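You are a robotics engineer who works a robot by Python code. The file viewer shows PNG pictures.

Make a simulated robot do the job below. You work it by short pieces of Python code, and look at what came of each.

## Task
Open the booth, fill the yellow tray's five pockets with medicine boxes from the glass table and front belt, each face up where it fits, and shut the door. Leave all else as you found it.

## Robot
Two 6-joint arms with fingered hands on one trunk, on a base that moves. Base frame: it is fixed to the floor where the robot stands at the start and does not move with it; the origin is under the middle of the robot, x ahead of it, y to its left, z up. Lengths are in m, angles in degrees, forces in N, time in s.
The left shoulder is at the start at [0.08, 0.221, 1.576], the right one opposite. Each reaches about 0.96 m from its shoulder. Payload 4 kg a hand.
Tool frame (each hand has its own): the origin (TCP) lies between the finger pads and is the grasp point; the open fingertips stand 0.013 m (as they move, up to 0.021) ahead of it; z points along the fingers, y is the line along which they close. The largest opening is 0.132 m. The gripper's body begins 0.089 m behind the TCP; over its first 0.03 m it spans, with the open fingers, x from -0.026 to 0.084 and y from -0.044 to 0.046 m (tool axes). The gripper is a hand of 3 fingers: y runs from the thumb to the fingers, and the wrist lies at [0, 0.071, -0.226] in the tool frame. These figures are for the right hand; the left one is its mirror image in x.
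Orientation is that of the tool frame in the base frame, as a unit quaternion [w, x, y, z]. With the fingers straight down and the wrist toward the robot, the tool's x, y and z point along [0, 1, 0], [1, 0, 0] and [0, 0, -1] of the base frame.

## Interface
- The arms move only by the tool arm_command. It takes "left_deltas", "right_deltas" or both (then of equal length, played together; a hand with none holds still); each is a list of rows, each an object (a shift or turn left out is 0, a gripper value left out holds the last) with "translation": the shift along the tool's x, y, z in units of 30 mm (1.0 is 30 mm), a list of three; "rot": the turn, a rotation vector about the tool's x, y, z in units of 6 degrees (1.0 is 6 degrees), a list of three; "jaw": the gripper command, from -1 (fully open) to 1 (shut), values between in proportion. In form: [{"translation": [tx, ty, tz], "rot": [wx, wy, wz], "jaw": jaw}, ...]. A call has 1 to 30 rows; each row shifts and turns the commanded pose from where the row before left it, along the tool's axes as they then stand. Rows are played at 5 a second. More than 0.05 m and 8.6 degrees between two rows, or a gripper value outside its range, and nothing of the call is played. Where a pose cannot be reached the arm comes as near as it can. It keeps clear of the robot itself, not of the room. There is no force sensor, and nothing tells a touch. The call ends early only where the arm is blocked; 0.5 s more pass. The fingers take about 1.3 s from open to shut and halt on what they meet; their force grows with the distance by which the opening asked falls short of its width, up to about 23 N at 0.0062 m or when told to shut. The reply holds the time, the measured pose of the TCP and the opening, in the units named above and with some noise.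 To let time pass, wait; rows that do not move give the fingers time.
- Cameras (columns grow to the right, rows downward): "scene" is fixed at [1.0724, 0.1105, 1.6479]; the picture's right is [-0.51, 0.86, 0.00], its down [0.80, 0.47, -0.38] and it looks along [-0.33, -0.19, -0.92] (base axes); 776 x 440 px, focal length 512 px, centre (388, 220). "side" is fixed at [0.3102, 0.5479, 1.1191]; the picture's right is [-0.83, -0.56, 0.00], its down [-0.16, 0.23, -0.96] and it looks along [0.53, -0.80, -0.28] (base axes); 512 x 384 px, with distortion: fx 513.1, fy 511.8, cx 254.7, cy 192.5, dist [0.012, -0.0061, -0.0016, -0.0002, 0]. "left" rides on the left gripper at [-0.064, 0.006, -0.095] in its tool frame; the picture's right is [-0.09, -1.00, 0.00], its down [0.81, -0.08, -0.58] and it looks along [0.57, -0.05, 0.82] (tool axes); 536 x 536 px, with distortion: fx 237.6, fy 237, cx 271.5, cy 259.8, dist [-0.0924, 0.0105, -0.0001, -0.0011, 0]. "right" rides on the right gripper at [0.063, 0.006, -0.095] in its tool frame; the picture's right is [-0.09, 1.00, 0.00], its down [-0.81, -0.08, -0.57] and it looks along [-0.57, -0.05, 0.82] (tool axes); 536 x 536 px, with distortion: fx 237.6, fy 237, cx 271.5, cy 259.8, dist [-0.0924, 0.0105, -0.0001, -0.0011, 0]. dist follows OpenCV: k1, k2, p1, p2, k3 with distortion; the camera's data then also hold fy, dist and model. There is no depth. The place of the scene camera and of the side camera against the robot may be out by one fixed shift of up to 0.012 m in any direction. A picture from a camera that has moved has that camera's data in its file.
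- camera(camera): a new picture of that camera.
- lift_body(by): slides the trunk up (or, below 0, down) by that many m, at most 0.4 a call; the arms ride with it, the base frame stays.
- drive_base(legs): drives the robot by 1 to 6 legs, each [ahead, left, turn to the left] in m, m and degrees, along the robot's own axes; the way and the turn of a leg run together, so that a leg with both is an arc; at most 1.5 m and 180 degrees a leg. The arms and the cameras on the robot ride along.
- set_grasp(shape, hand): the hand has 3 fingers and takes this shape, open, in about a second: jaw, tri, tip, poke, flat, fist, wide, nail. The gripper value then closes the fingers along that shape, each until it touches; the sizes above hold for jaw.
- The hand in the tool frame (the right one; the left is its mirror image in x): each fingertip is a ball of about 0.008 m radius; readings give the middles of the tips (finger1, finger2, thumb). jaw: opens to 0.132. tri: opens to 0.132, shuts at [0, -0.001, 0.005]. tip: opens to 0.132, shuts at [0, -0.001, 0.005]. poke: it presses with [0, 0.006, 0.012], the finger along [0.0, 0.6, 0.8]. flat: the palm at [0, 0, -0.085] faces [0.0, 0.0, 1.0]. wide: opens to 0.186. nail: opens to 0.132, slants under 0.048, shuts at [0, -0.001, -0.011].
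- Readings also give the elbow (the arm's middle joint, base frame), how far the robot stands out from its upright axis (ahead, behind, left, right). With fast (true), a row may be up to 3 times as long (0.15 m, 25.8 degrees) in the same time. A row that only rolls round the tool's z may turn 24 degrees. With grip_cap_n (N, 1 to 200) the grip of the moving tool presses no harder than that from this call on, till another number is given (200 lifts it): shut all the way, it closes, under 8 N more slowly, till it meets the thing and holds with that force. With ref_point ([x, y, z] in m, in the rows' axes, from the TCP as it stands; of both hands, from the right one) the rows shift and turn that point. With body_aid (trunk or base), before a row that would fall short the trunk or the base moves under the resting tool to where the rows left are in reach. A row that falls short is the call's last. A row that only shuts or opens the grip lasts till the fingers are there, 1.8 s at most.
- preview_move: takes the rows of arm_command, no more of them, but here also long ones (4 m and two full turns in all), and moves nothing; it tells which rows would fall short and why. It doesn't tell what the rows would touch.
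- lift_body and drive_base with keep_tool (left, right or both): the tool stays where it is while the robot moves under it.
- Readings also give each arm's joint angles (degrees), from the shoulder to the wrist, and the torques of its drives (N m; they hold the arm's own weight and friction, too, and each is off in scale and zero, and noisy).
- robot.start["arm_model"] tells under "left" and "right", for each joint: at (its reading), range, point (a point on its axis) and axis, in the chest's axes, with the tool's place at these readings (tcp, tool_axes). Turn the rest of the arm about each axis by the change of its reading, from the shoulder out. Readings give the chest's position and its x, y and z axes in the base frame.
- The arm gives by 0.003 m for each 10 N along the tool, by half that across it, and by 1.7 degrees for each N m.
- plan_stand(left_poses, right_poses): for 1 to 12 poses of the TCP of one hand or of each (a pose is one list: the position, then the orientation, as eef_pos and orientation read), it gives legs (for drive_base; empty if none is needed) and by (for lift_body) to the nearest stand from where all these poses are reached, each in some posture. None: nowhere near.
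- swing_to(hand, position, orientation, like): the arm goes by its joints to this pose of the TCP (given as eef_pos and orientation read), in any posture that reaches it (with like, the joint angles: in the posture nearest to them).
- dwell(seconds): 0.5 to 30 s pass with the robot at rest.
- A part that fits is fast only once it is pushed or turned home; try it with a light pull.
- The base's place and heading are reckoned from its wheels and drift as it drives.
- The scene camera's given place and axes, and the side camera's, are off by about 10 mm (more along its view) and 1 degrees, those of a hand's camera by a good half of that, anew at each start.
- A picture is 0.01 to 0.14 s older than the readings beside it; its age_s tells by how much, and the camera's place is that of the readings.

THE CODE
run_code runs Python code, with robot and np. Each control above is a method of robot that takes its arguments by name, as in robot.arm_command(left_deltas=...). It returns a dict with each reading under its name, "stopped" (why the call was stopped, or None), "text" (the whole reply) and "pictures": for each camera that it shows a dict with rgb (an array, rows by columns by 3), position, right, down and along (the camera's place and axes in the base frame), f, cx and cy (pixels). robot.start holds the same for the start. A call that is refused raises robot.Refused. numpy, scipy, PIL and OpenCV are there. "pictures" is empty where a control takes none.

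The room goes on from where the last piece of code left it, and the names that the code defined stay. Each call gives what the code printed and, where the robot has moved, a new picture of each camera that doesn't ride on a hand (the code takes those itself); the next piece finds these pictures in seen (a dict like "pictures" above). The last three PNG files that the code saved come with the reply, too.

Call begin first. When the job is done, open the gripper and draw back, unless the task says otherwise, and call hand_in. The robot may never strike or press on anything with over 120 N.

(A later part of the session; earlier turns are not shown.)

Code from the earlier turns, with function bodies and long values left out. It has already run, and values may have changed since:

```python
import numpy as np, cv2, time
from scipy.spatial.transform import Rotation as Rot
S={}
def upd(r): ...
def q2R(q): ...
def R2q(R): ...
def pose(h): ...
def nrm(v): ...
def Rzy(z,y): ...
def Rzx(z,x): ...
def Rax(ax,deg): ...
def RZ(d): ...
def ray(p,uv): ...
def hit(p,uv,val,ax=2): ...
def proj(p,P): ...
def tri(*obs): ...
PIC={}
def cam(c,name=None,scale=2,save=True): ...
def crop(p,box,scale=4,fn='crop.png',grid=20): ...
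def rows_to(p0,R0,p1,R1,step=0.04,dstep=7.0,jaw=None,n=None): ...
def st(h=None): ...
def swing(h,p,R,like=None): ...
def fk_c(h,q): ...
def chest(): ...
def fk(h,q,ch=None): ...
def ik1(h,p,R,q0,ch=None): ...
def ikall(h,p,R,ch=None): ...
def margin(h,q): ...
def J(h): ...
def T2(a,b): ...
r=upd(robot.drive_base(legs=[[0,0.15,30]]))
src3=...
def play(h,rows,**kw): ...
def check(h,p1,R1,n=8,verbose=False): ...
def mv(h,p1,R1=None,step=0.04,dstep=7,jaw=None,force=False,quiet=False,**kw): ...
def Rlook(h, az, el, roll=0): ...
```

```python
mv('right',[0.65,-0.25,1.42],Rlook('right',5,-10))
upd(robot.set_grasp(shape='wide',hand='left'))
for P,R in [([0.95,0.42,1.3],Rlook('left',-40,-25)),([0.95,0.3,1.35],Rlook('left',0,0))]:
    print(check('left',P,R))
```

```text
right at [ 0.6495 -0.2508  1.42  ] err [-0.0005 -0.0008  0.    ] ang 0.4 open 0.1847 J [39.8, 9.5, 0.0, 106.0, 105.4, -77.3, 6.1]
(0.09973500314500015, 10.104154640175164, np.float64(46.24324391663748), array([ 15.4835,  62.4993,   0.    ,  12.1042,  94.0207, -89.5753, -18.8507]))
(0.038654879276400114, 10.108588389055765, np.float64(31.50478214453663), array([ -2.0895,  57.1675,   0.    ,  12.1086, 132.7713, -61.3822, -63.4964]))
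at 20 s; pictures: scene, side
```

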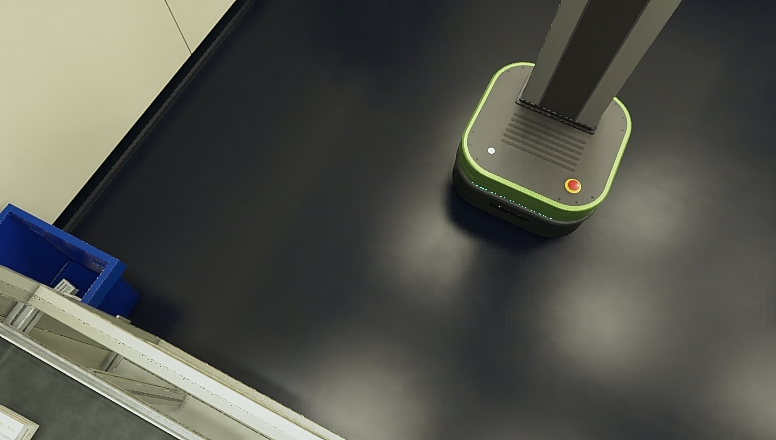

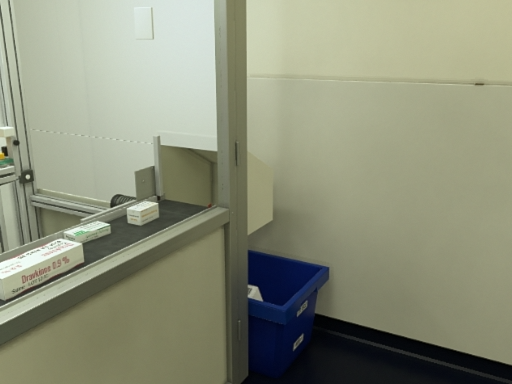

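```python
upd(robot.drive_base(legs=[[0.22,0.12,0]])); st()
mv('left',[0.93,0.46,1.3],Rlook('left',-40,-25))
cam('left','L4')
mv('left',[0.98,0.3,1.40],Rlook('left',0,0))
cam('left','L5')
```

```text
left [0.8098, 0.5979, 1.4506] [0.787, -0.018, 0.616, 0.023] open 0.1837 J [26.7, 1.9, 0.0, 129.0, 83.4, -66.2, 31.0] elb [0.3402, 0.516, 1.1999]
right [0.8609, -0.1152, 1.4205] [-0.041, 0.535, 0.024, 0.843] open 0.1847 J [39.8, 9.5, 0.0, 106.0, 105.4, -77.4, 6.0] elb [0.4006, -0.0103, 1.2103]
t 23.2 base [0.2287, 0.266, 3.2] chest [0.2313, 0.2631, 1.5759] out [0.619, 0.29, 0.436, 0.551] stopped None
left at [0.9319 0.4613 1.2978] err [ 0.0019  0.0013 -0.0022] ang 0.0 open 0.1837 J [15.2, 24.4, 0.0, 73.9, 98.8, -97.7, 2.8]
left at [0.9774 0.2993 1.4013] err [-0.0026 -0.0007  0.0013] ang 0.2 open 0.1837 J [-16.9, 20.3, 0.0, 82.1, 119.2, -33.2, -42.4]
at 27 s; pictures: scene, side, L4.png, L5.png
```

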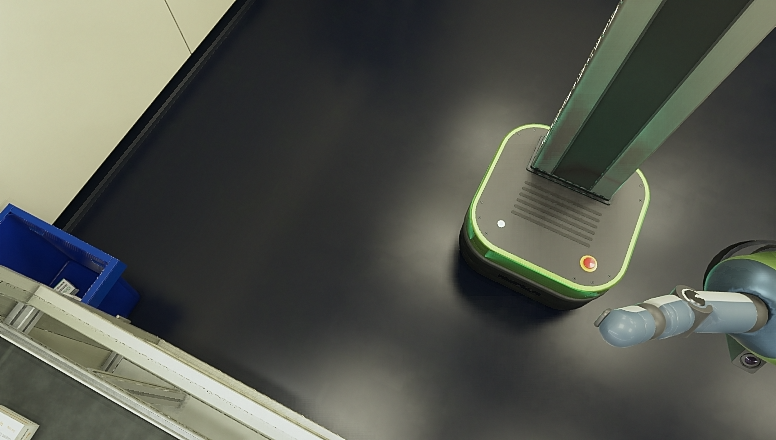

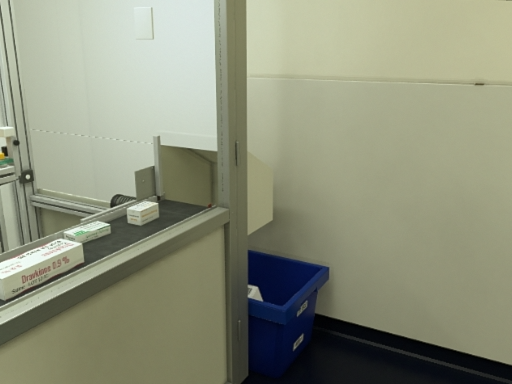

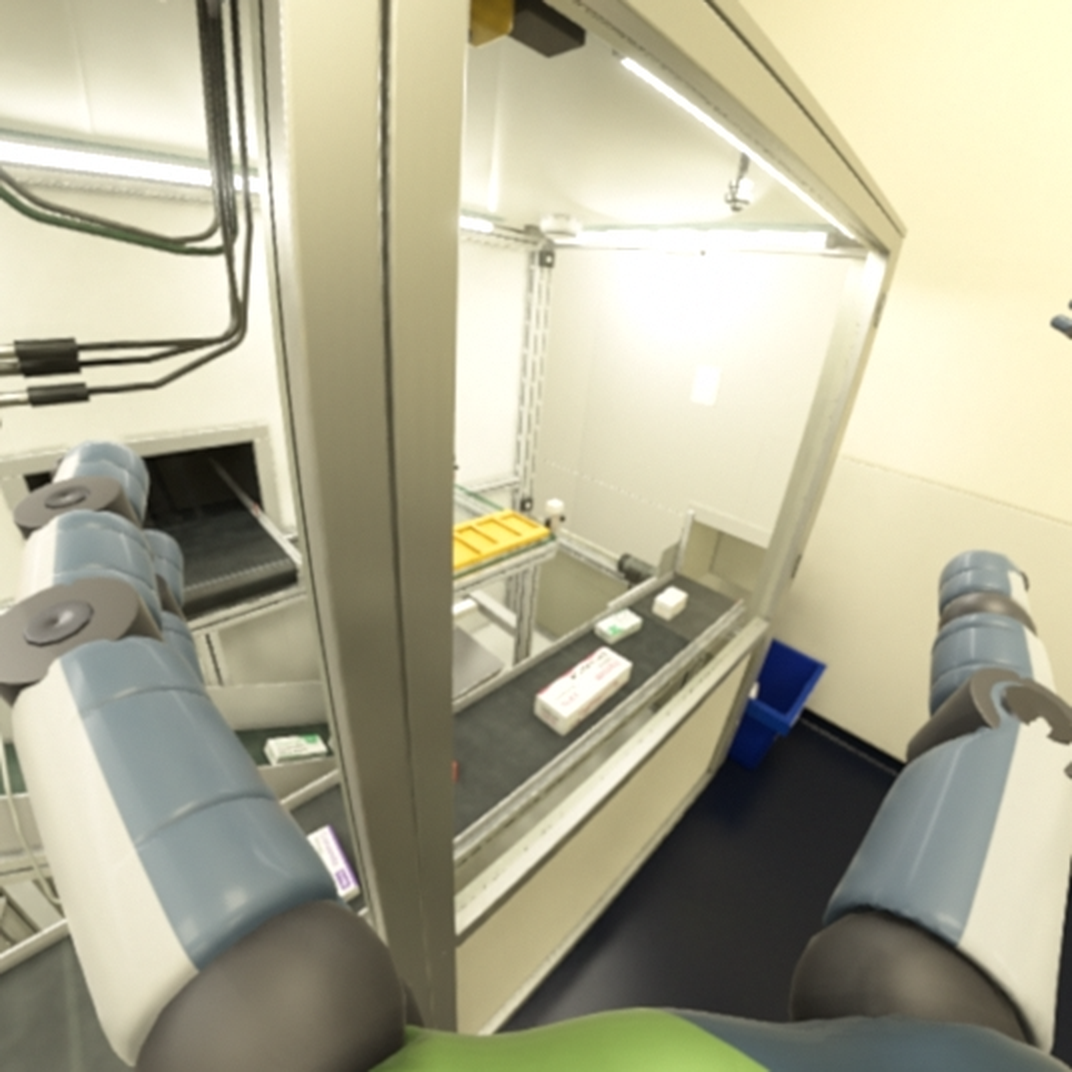

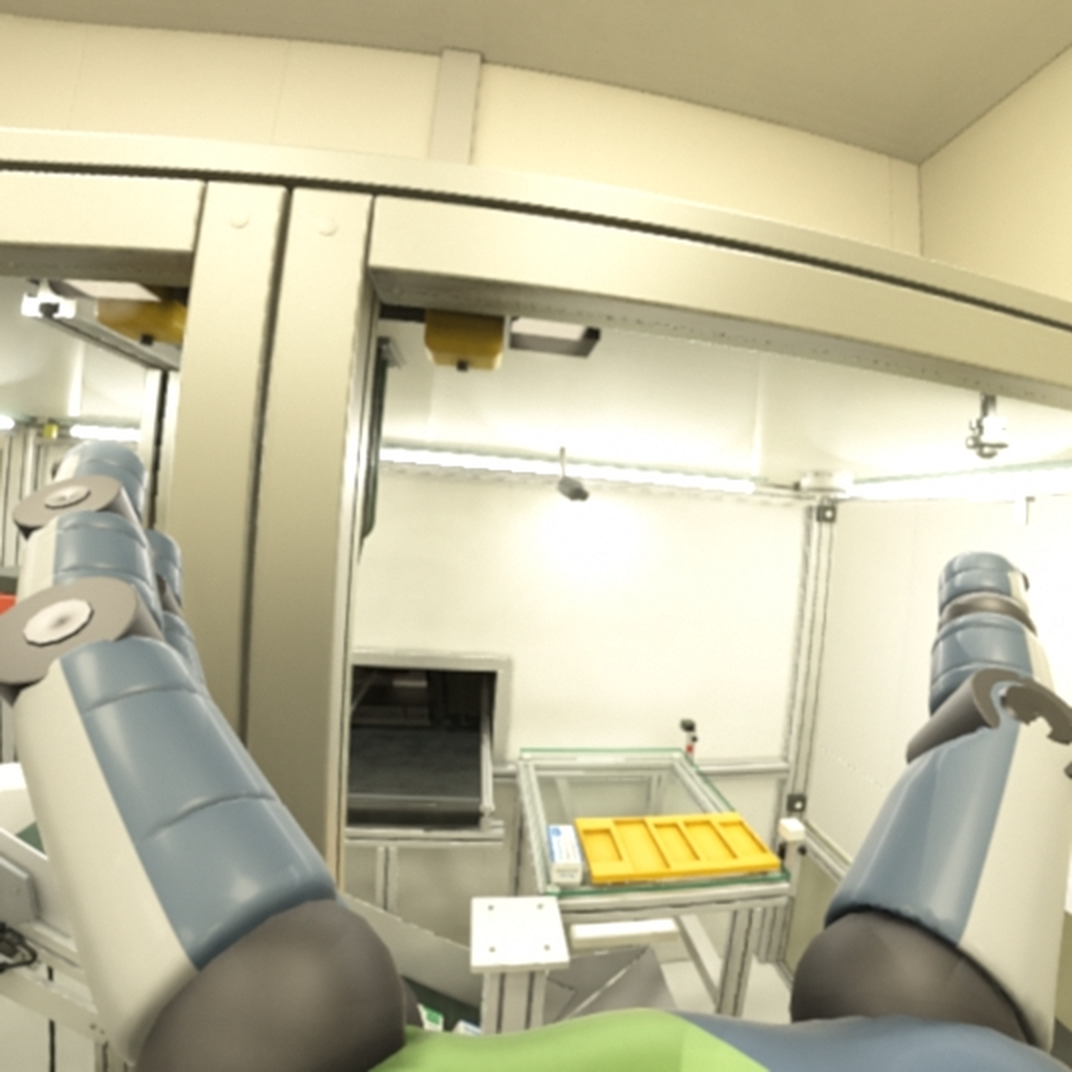

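```python
mv('left',[0.97,0.45,1.40],Rlook('left',0,0))
cam('left','L6')
crop(PIC['L5'],(100,70,320,210),5,'a.png');crop(PIC['L6'],(230,70,450,230),5,'b.png')
```

```text
left at [0.9708 0.4505 1.3991] err [ 0.0008  0.0005 -0.0009] ang 0.4 open 0.1837 J [0.5, 17.1, 0.0, 86.8, 112.8, -48.1, -28.9]
at 29 s; pictures: scene, side, L6.png, a.png, b.png
```

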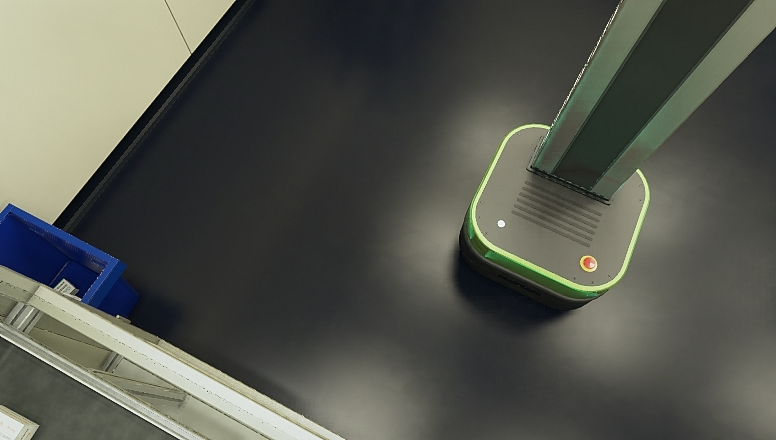

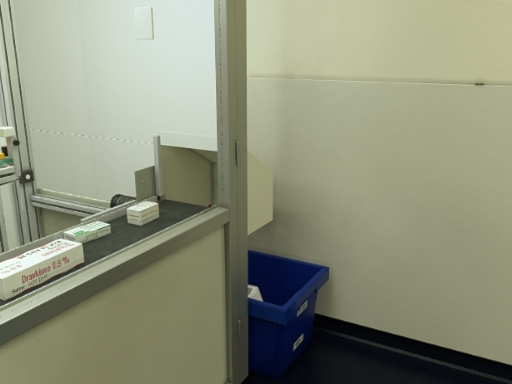

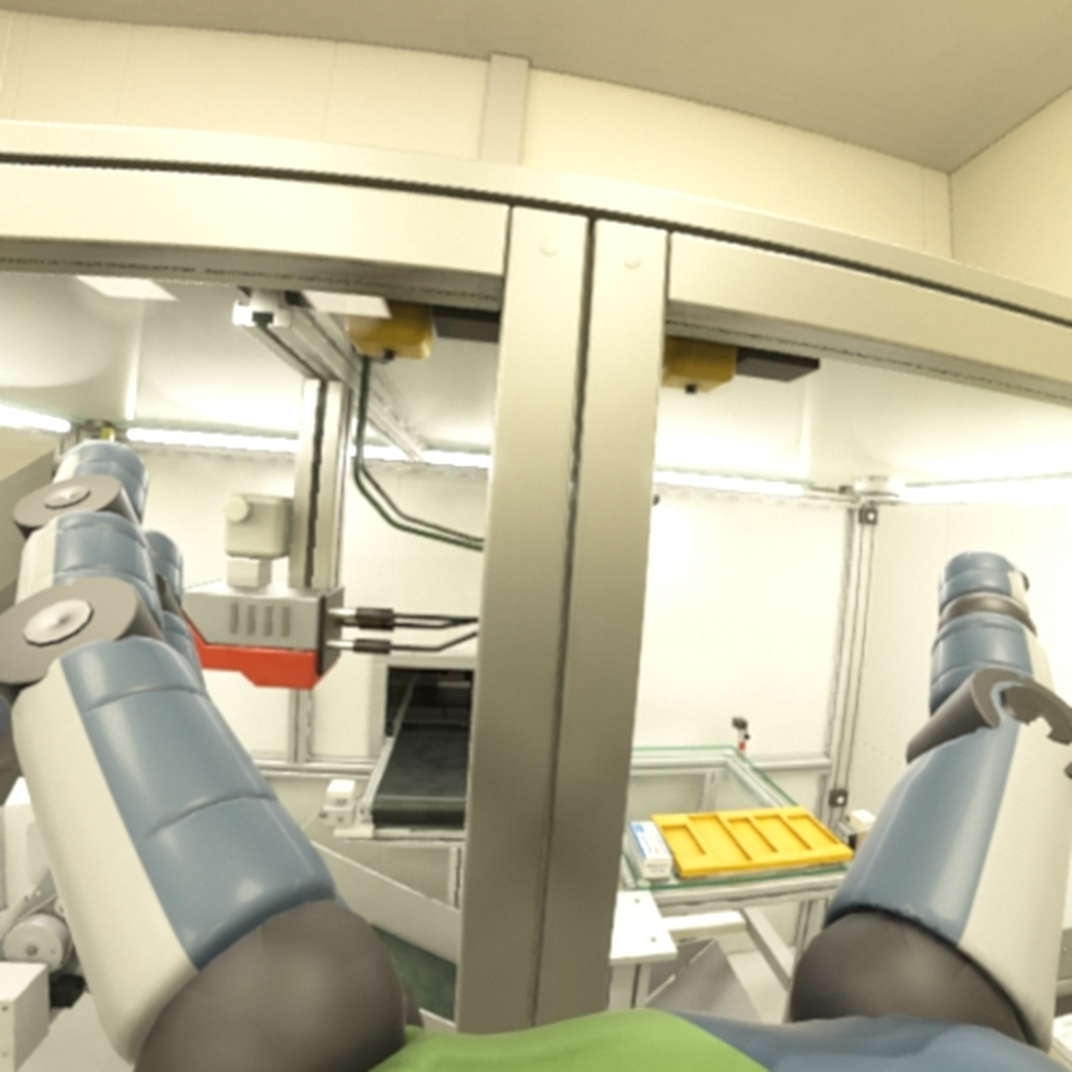

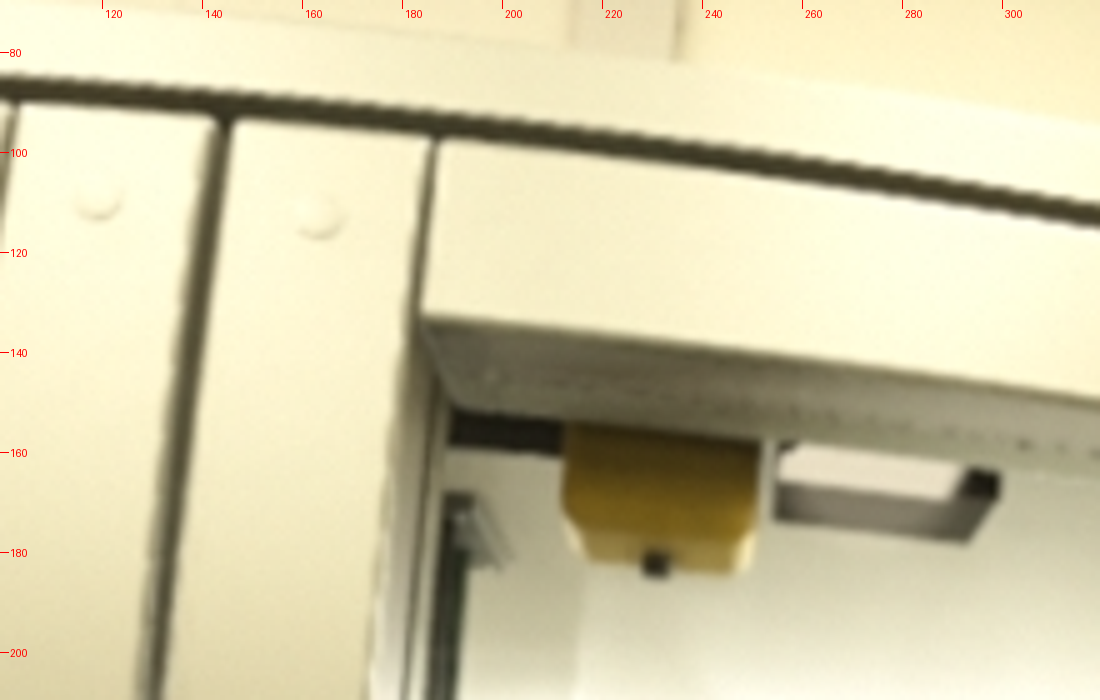

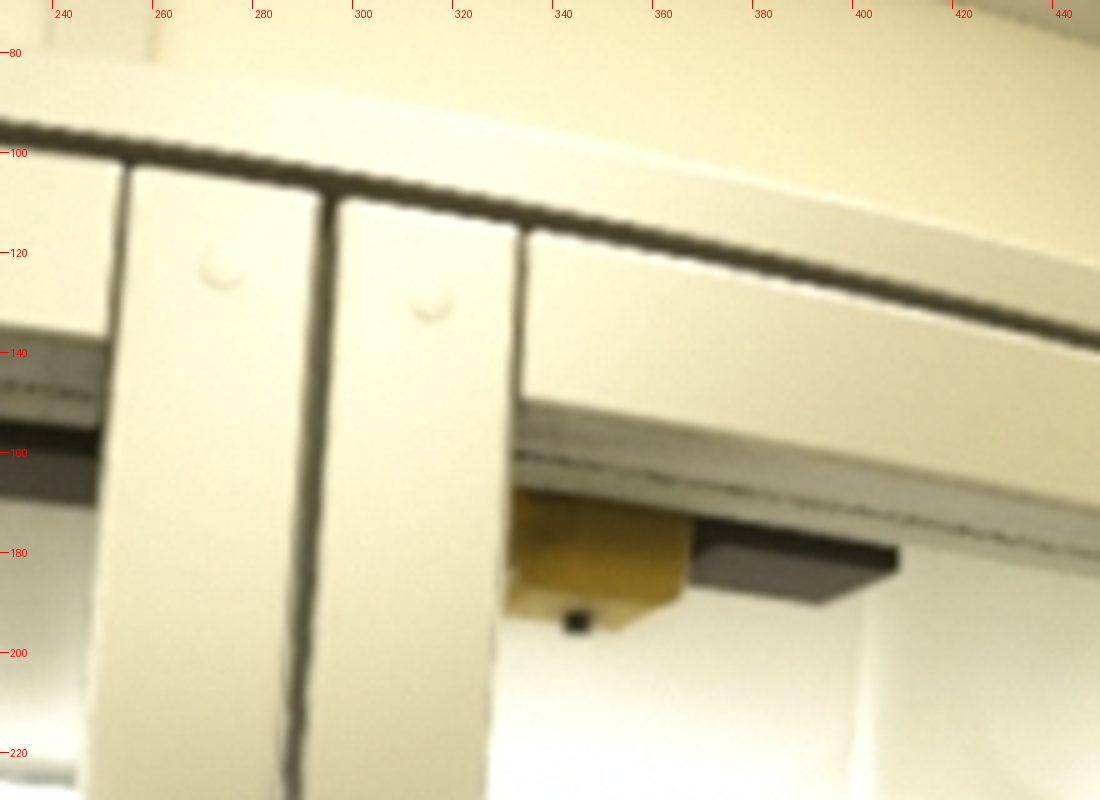

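```python
L5,L6=PIC['L5'],PIC['L6']
print(tri((L5,(186.7,97)),(L6,(334.5,115))))
print(tri((L5,(183.5,132.5)),(L6,(333.5,149))))
print(tri((L5,(144.5,92.5)),(L6,(295.5,108))))
print(tri((L5,(102,90)),(L6,(255,102))))
print(tri((L5,(163.5,112.5)),(L6,(316,129.5))))
print('yellow',tri((L5,(230.5,182.5)),(L6,(344.8,193.5))))
print('dark',tri((L5,(293,178)),(L6,(393,190))),tri((L5,(299,169)),(L6,(409,183.5))))
# hinge
pside=seen['side']
print('hinge',tri((PIC['R1'],(400.5,191)),(PIC['L4'],(440,155))))
print('hinge2',tri((PIC['R1'],(381,361)),(PIC['L4'],(398.5,283)),(pside,(236.5,154))))
print('hinge3',tri((PIC['R1'],(365.5,447.5)),(pside,(240,330))))
crop(pside,(200,120,280,384),4,'a.png')
```

```text
(array([1.0931, 0.3886, 1.5548]), [0.0001, 0.0001])
(array([1.0937, 0.3876, 1.5174]), [0.0002, 0.0002])
(array([1.0901, 0.4305, 1.555 ]), [0.0001, 0.0001])
(array([1.0852, 0.4717, 1.5531]), [0.0001, 0.0001])
(array([1.0894, 0.4081, 1.5341]), [0.0002, 0.0002])
yellow (array([1.1661, 0.3471, 1.4937]), [0.0008, 0.0008])
dark (array([1.1886, 0.2648, 1.5149]), [0.0005, 0.0005]) (array([1.1532, 0.2624, 1.5144]), [0.0003, 0.0003])
hinge (array([ 1.1598, -0.641 ,  1.4079]), [0.0023, 0.0023])
hinge2 (array([ 1.1546, -0.6312,  0.8066]), [0.0079, 0.0036, 0.0074])
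hinge3 (array([ 1.1537, -0.6298,  0.2322]), [0.002, 0.002])
at 29 s; pictures: a.png
```

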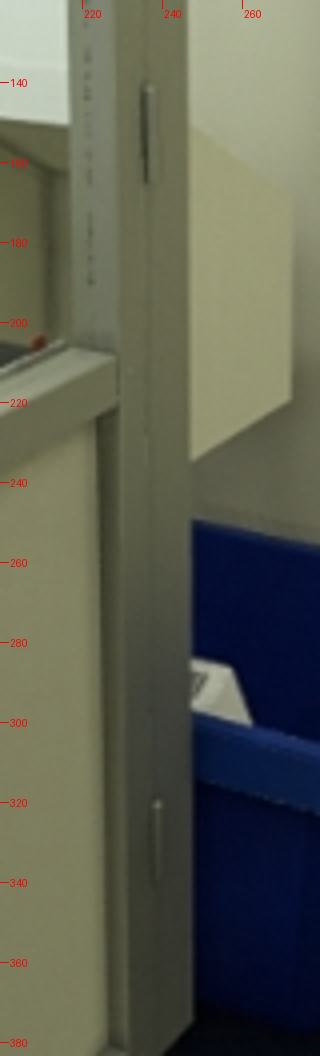

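```python
nb=np.array([np.cos(np.radians(3.5)),np.sin(np.radians(3.5)),0]); lb=np.array([-nb[1],nb[0],0]); ez=np.array([0,0,1.])
Rp=Rzx(nb,-ez)
mv('left',[0.95,0.40,1.33],Rp)
upd(robot.set_grasp(shape='poke',hand='left'))
print(S['left_fingertips'])
stile=np.array([1.0915,0.409,1.33])
tipl=np.array([-0.0,0.006,0.012])
mv('left',stile-Rp@tipl-0.025*nb,Rp,step=0.025)
cam('left','L7'); sc0=cam('scene','sc0',save=False)
```

```text
left at [0.9524 0.3996 1.3323] err [ 0.0024 -0.0004  0.0023] ang 0.4 open 0.1837 J [-7.8, 9.8, 0.0, 107.1, 53.9, -40.6, 43.6]
[[-0.0115, 0.0127, -0.0213], [0.0116, 0.013, -0.0207], [0.0002, 0.0264, -0.0119]]
left at [1.0526 0.4003 1.3302] err [-0.0023 -0.0005  0.0002] ang 0.3 open 0.0001 J [-6.7, 24.6, 0.0, 85.6, 62.2, -38.3, 33.9]
at 35 s; pictures: scene, side, L7.png
```

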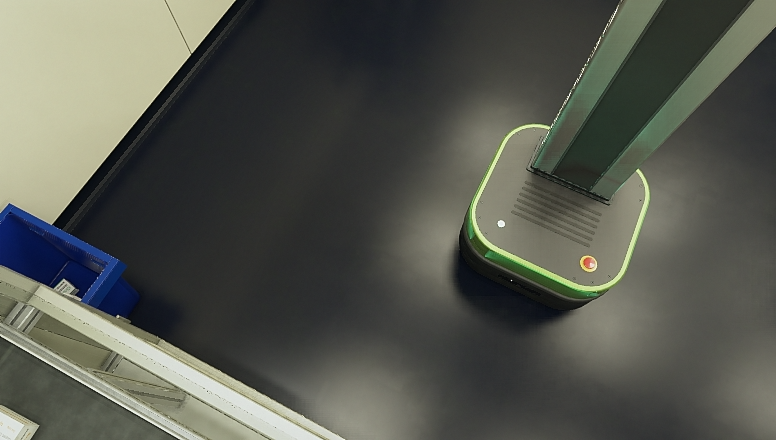

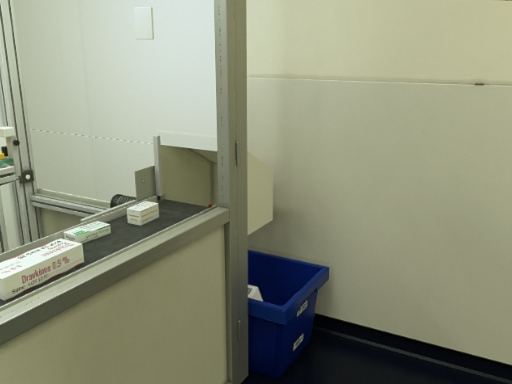

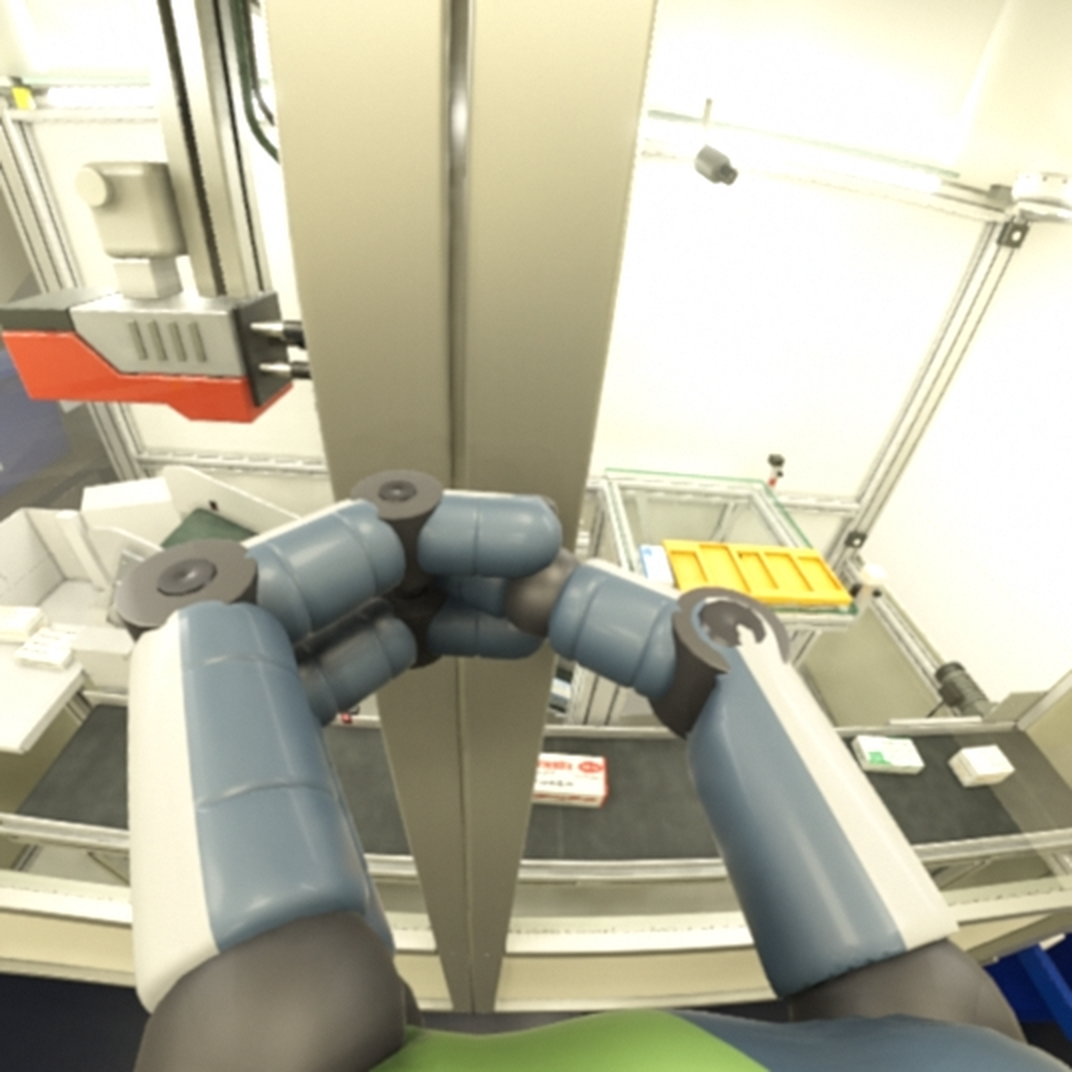

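```python
upd(robot.dwell(seconds=0.5)); print(S['left_fingertips'],S['left_shape'],S['left_opening'])
p,R=pose('left')
for f in S['left_fingertips']:
    P=p+R@np.array(f); print(P,proj(PIC['L7'],P)*2)
print(proj(PIC['L7'],[[1.090,0.4305,1.33],[1.0925,0.388,1.33],[1.088,0.472,1.33]])*2)
```

```text
[[-0.0122, 0.0124, -0.0223], [0.0117, 0.013, -0.0217], [0.0002, 0.0264, -0.013]] poke 0.0001
[1.0305 0.4121 1.3402] [[472.2811 524.6117]]
[1.0309 0.4127 1.3163] [[469.2876 610.7668]]
[1.0389 0.4266 1.3278] [[413.2427 540.6925]]
[[447.6171 431.679 ]
 [586.2148 443.0536]
 [313.1514 421.2526]]
at 35 s; pictures: scene, side
```

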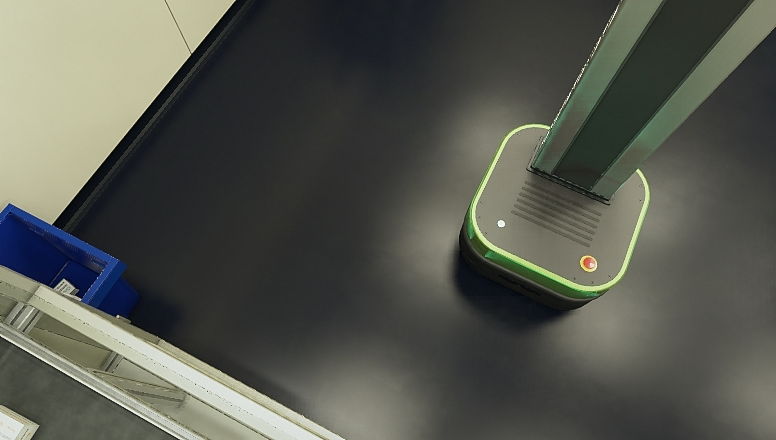

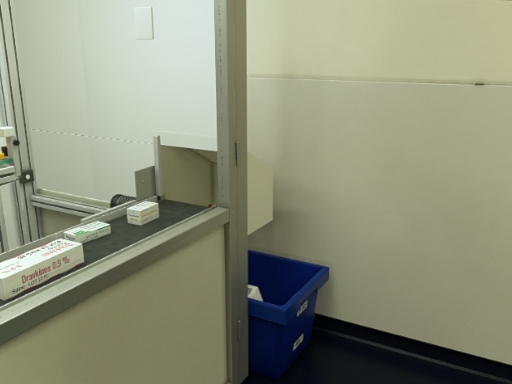

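```python
mv('left',[1.0,0.40,1.33],Rp)
upd(robot.set_grasp(shape='jaw',hand='left')); print(S['left_fingertips'])
play('left',[{'jaw':1}]); print(S['left_fingertips'],S['left_opening'])
mv('left',stile-(0.013+0.015)*nb-0.003*lb,Rp,step=0.02)
ps_=[]
for i in range(4):
    upd(robot.dwell(seconds=0.5)); print(pose('left')[0],S['left_joint torques'],S['chest position'])
cam('left','L7')
```

```text
left at [1.0007 0.3989 1.332 ] err [ 0.0007 -0.0011  0.002 ] ang 0.4 open 0.0001 J [-7.2, 16.7, 0.0, 97.2, 58.2, -39.5, 38.8]
[[-0.0122, 0.0674, 0.0071], [0.0131, 0.0695, 0.0069], [0.0004, -0.0715, 0.0059]]
[[-0.0113, 0.0029, 0.0044], [0.0125, 0.0027, 0.0039], [-0.0002, 0.0002, 0.002]] 0.0002
left at [1.0628 0.4045 1.3279] err [-0.0009  0.0002 -0.0021] ang 0.5 open 0.0002 J [-6.4, 25.8, 0.0, 83.5, 62.8, -37.8, 32.9]
[1.063 0.404 1.328] [-0.15, 20.87, 0.28, 9.61, 0.39, 0.82, -0.05] [0.234, 0.2628, 1.5767]
[1.0628 0.404  1.3282] [0.08, 20.22, 0.26, 8.81, 0.36, 0.83, -0.13] [0.2338, 0.2628, 1.5767]
[1.0628 0.404  1.3282] [-0.04, 20.26, -0.01, 9.58, 0.38, 0.78, -0.07] [0.2338, 0.2628, 1.5767]
[1.0628 0.404  1.3281] [-0.39, 20.23, 0.15, 9.43, 0.4, 0.83, -0.1] [0.2339, 0.2628, 1.5767]
at 46 s; pictures: scene, side, L7.png
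```

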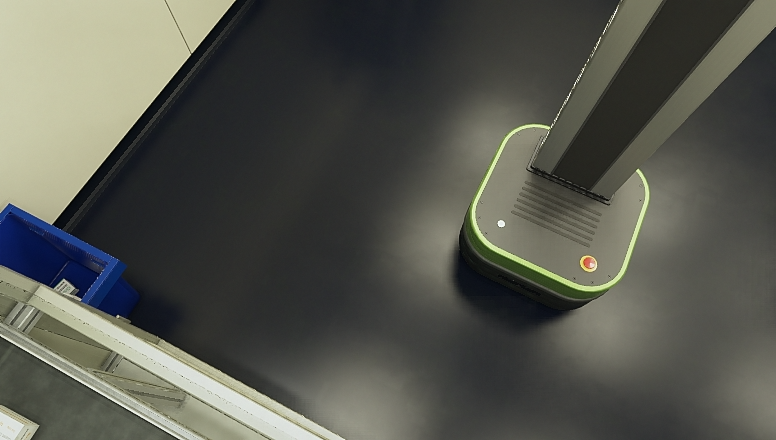

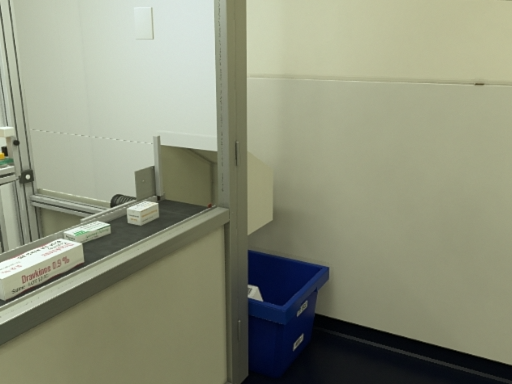

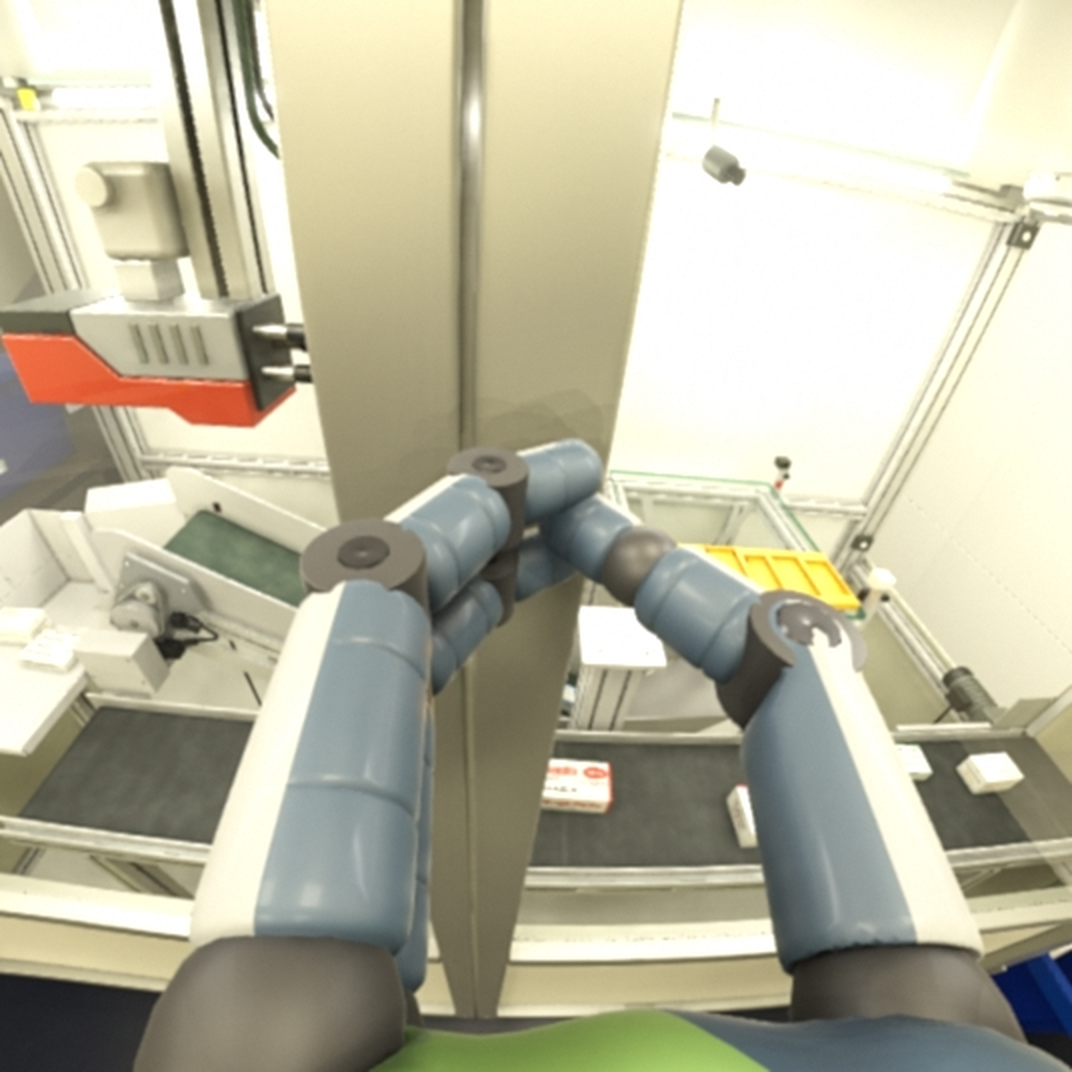

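```python
p0=pose('left')[0]; tot=0
for i in range(16):
    play('left',[{'translation':[0,0,2/30]}]); tot+=0.002
    p=pose('left')[0]; adv=(p-p0)@nb
    print(i,round(tot*1000),round(adv*1000,1),S['left_joint torques'],np.array(S['left_fingertips'])[:,2],S['stopped'])
    if tot-adv>0.005 or S['stopped']: break
cam('left','L8')
```

```text
0 2 2.1 [0.24, 21.02, 0.21, 8.75, 0.41, 0.71, -0.13] [0.0044 0.0039 0.0008] None
1 4 3.9 [-0.4, 21.11, 0.2, 8.8, 0.4, 0.9, -0.11] [0.0044 0.0039 0.0008] None
2 6 6.0 [0.29, 21.33, -0.04, 9.19, 0.4, 0.78, -0.11] [0.0044 0.0039 0.0008] None
3 8 7.8 [0.42, 21.39, 0.09, 9.19, 0.46, 0.71, -0.13] [0.0044 0.0039 0.0008] None
4 10 9.3 [-0.25, 21.26, 0.17, 8.83, 0.45, 0.86, -0.12] [0.0044 0.0039 0.0008] None
5 12 12.8 [-0.28, 21.67, 0.11, 8.88, 0.44, 0.81, -0.16] [0.0044 0.0039 0.0008] None
6 14 13.6 [-0.09, 21.79, 0.37, 9.25, 0.43, 0.85, -0.15] [0.0044 0.0039 0.0008] None
7 16 16.3 [0.59, 22.96, 0.22, 8.98, 0.45, 1.04, -0.21] [0.0044 0.0039 0.0008] None
8 18 16.6 [0.54, 25.1, -0.2, 10.05, 0.45, 1.44, -0.24] [0.0034 0.0024 0.0008] None
9 20 14.9 [0.2, 25.63, 0.13, 9.86, 0.24, 1.62, -0.2] [0.0034 0.0024 0.0008] None
at 52 s; pictures: scene, side, L8.png
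```

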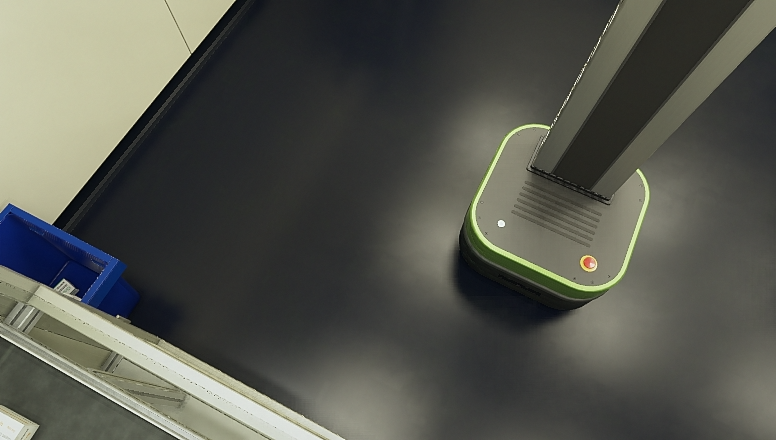

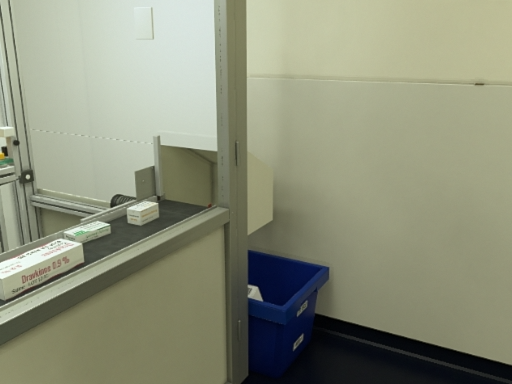

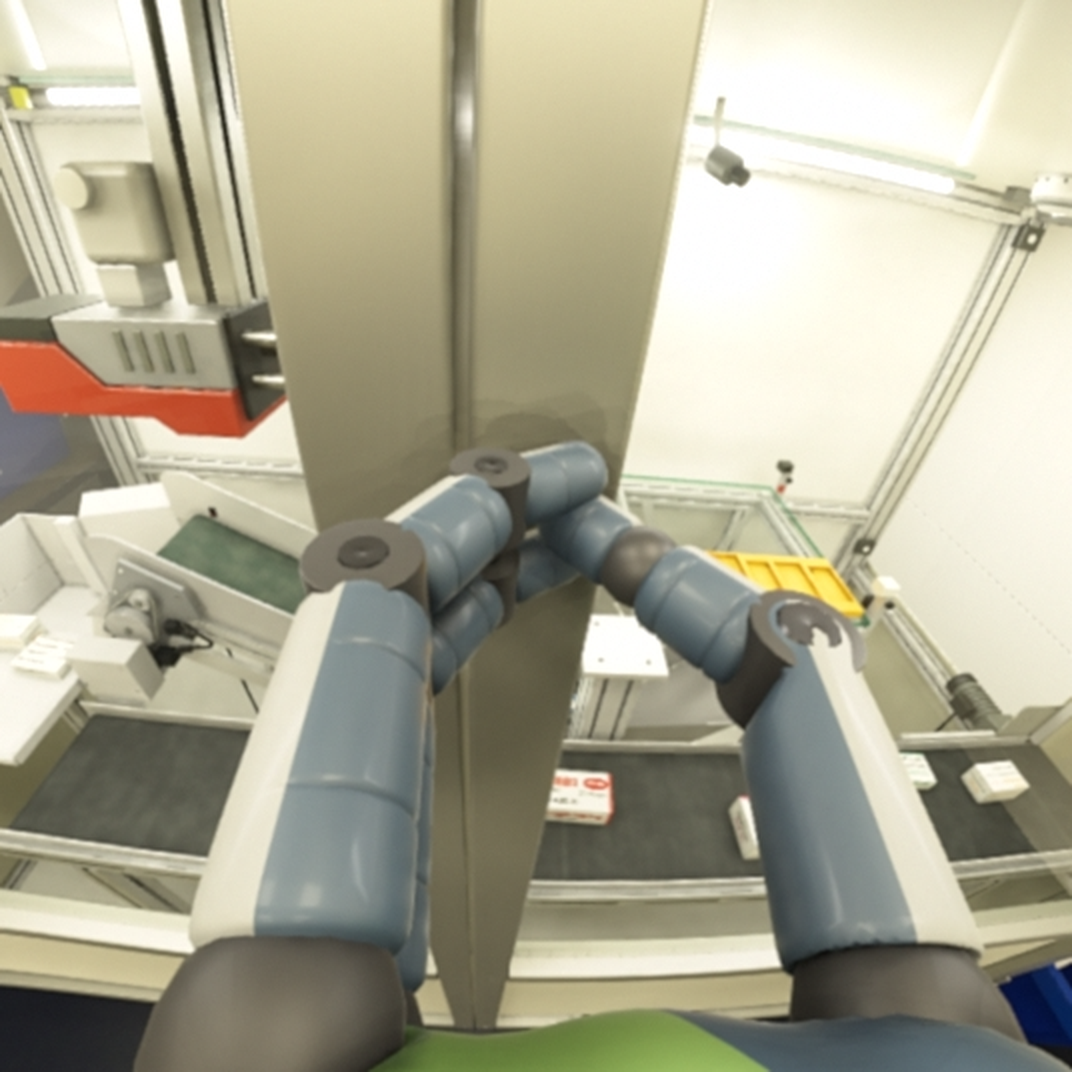

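```python
play('left',[{'translation':[0,0,-10/30]}]*2+[{'translation':[0,0,-20/30]}]*4)
upd(robot.dwell(seconds=1.5)); st('left')
cam('left','L9')
```

```text
left [0.984, 0.3996, 1.3282] [0.706, -0.022, 0.708, 0.025] open 0.0002 J [-7.6, 14.1, 0.0, 100.9, 55.6, -39.9, 41.6] elb [0.4251, 0.4802, 1.2203]
t 55.7 base [0.2287, 0.266, 3.2] chest [0.2344, 0.2642, 1.575] out [0.775, 0.29, 0.3, 0.551] stopped None
at 56 s; pictures: scene, side, L9.png
```

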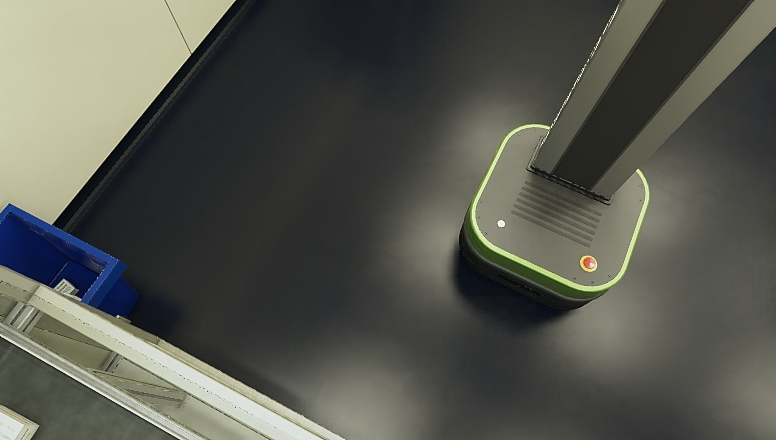

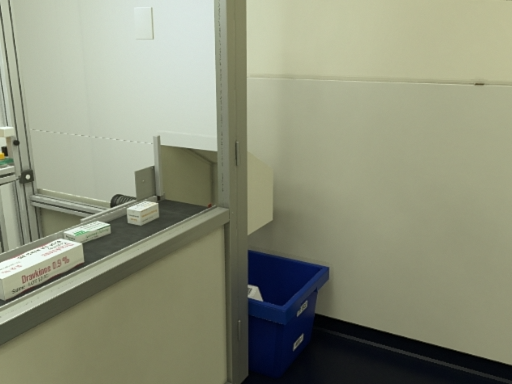

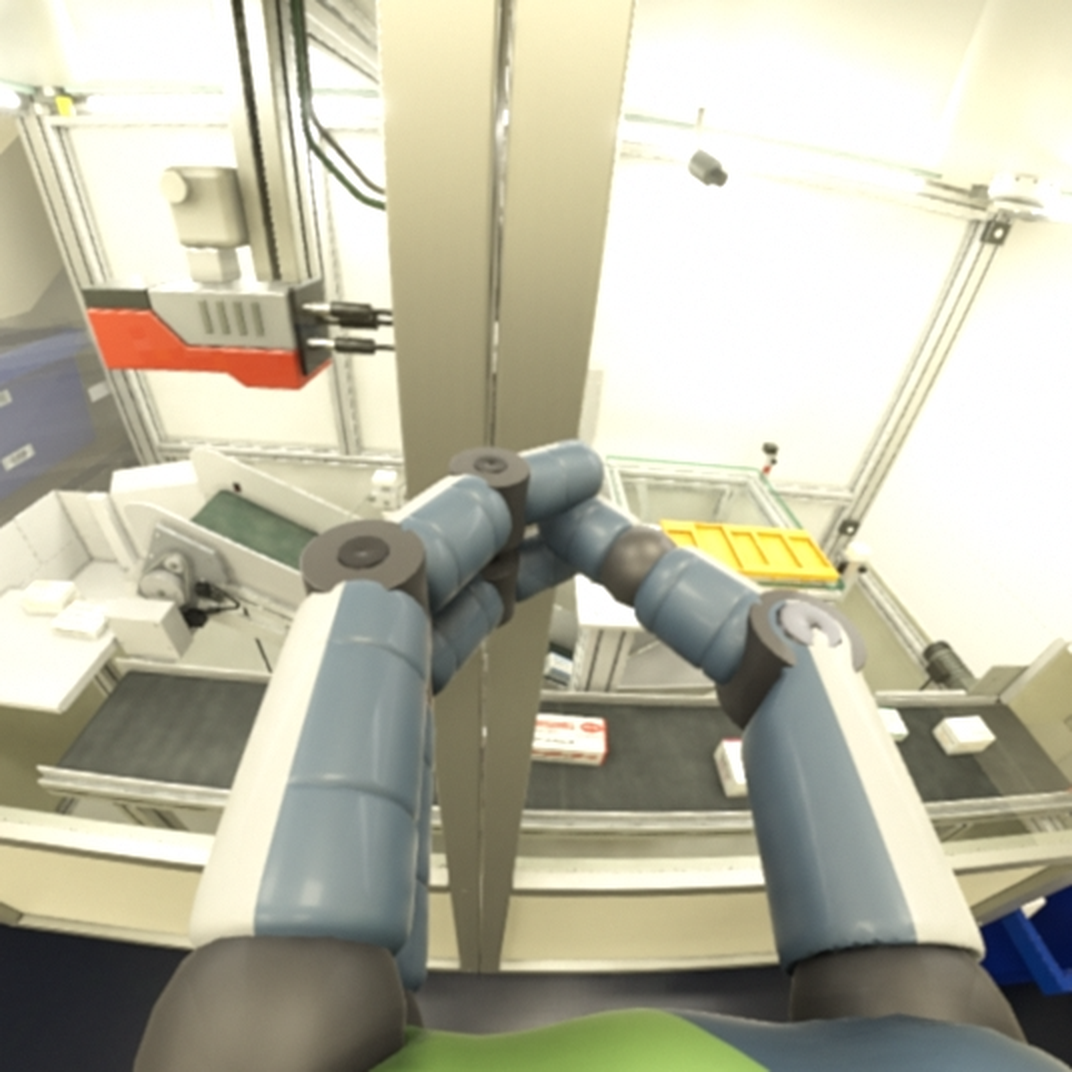

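```python
mv('left',stile-(0.013+0.008)*nb-0.006*lb,Rp,step=0.02)
upd(robot.dwell(seconds=0.5))
p0=pose('left')[0]; tot=0; print(p0)
for i in range(12):
    play('left',[{'translation':[0,0,2/30]}]); tot+=0.002
    upd(robot.dwell(seconds=0.5))
    p=pose('left')[0]; adv=(p-p0)@nb
    print(i,round(tot*1000),round(adv*1000,1),p,S['left_joint torques'],np.array(S['left_fingertips'])[:,2],S['stopped'])
    if S['left_joint torques'][1]>30 or S['stopped']: break
cam('left','L8')
```

```text
left at [1.0709 0.4006 1.3308] err [-0.     -0.0011  0.0008] ang 0.3 open 0.0002 J [-6.5, 27.2, 0.0, 81.5, 64.6, -37.6, 31.2]
[1.0709 0.4008 1.3305]
0 2 1.8 [1.0727 0.4016 1.3312] [-0.11, 20.94, 0.37, 9.09, 0.44, 0.8, -0.14] [0.0042 0.0024 0.0008] None
1 4 3.9 [1.0747 0.4021 1.3308] [0.18, 21.56, 0.02, 9.2, 0.37, 0.79, -0.11] [0.0042 0.0024 0.0008] None
2 6 5.4 [1.0762 0.4031 1.3308] [-0.17, 21.39, 0.11, 9.17, 0.4, 0.81, -0.05] [0.0042 0.0024 0.0008] None
3 8 8.0 [1.0789 0.4012 1.3306] [-0.03, 21.67, 0.18, 9.22, 0.37, 0.84, -0.11] [0.0042 0.0024 0.0008] None
4 10 8.3 [1.0792 0.4013 1.3306] [-0.22, 23.51, 0.33, 9.13, 0.41, 1.05, -0.15] [0.0033 0.0024 0.0008] None
5 12 8.4 [1.0793 0.4014 1.3306] [-0.45, 24.97, 0.03, 9.27, 0.44, 1.11, -0.22] [0.0033 0.0024 0.0008] None
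6 14 8.3 [1.0791 0.4035 1.332 ] [-0.5, 26.1, 0.04, 8.54, 0.34, 1.21, -0.15] [0.0033 0.0024 0.0008] None
7 16 8.5 [1.0792 0.4036 1.332 ] [-0.39, 27.02, 0.25, 8.72, 0.3, 1.37, -0.18] [0.0033 0.0022 0.0013] None
8 18 8.7 [1.0794 0.4038 1.332 ] [0.02, 28.88, 0.06, 8.52, 0.3, 1.68, -0.2] [0.0033 0.0022 0.0013] None
9 20 8.7 [1.0794 0.4038 1.332 ] [-0.59, 30.0, 0.29, 8.87, 0.33, 1.89, -0.27] [0.0033 0.0022 0.0013] None
10 22 8.2 [1.0789 0.4041 1.3311] [-0.29, 31.31, 0.26, 8.9, 0.27, 2.14, -0.25] [0.0033 0.0022 0.0013] None
at 70 s; pictures: scene, side, L8.png
```

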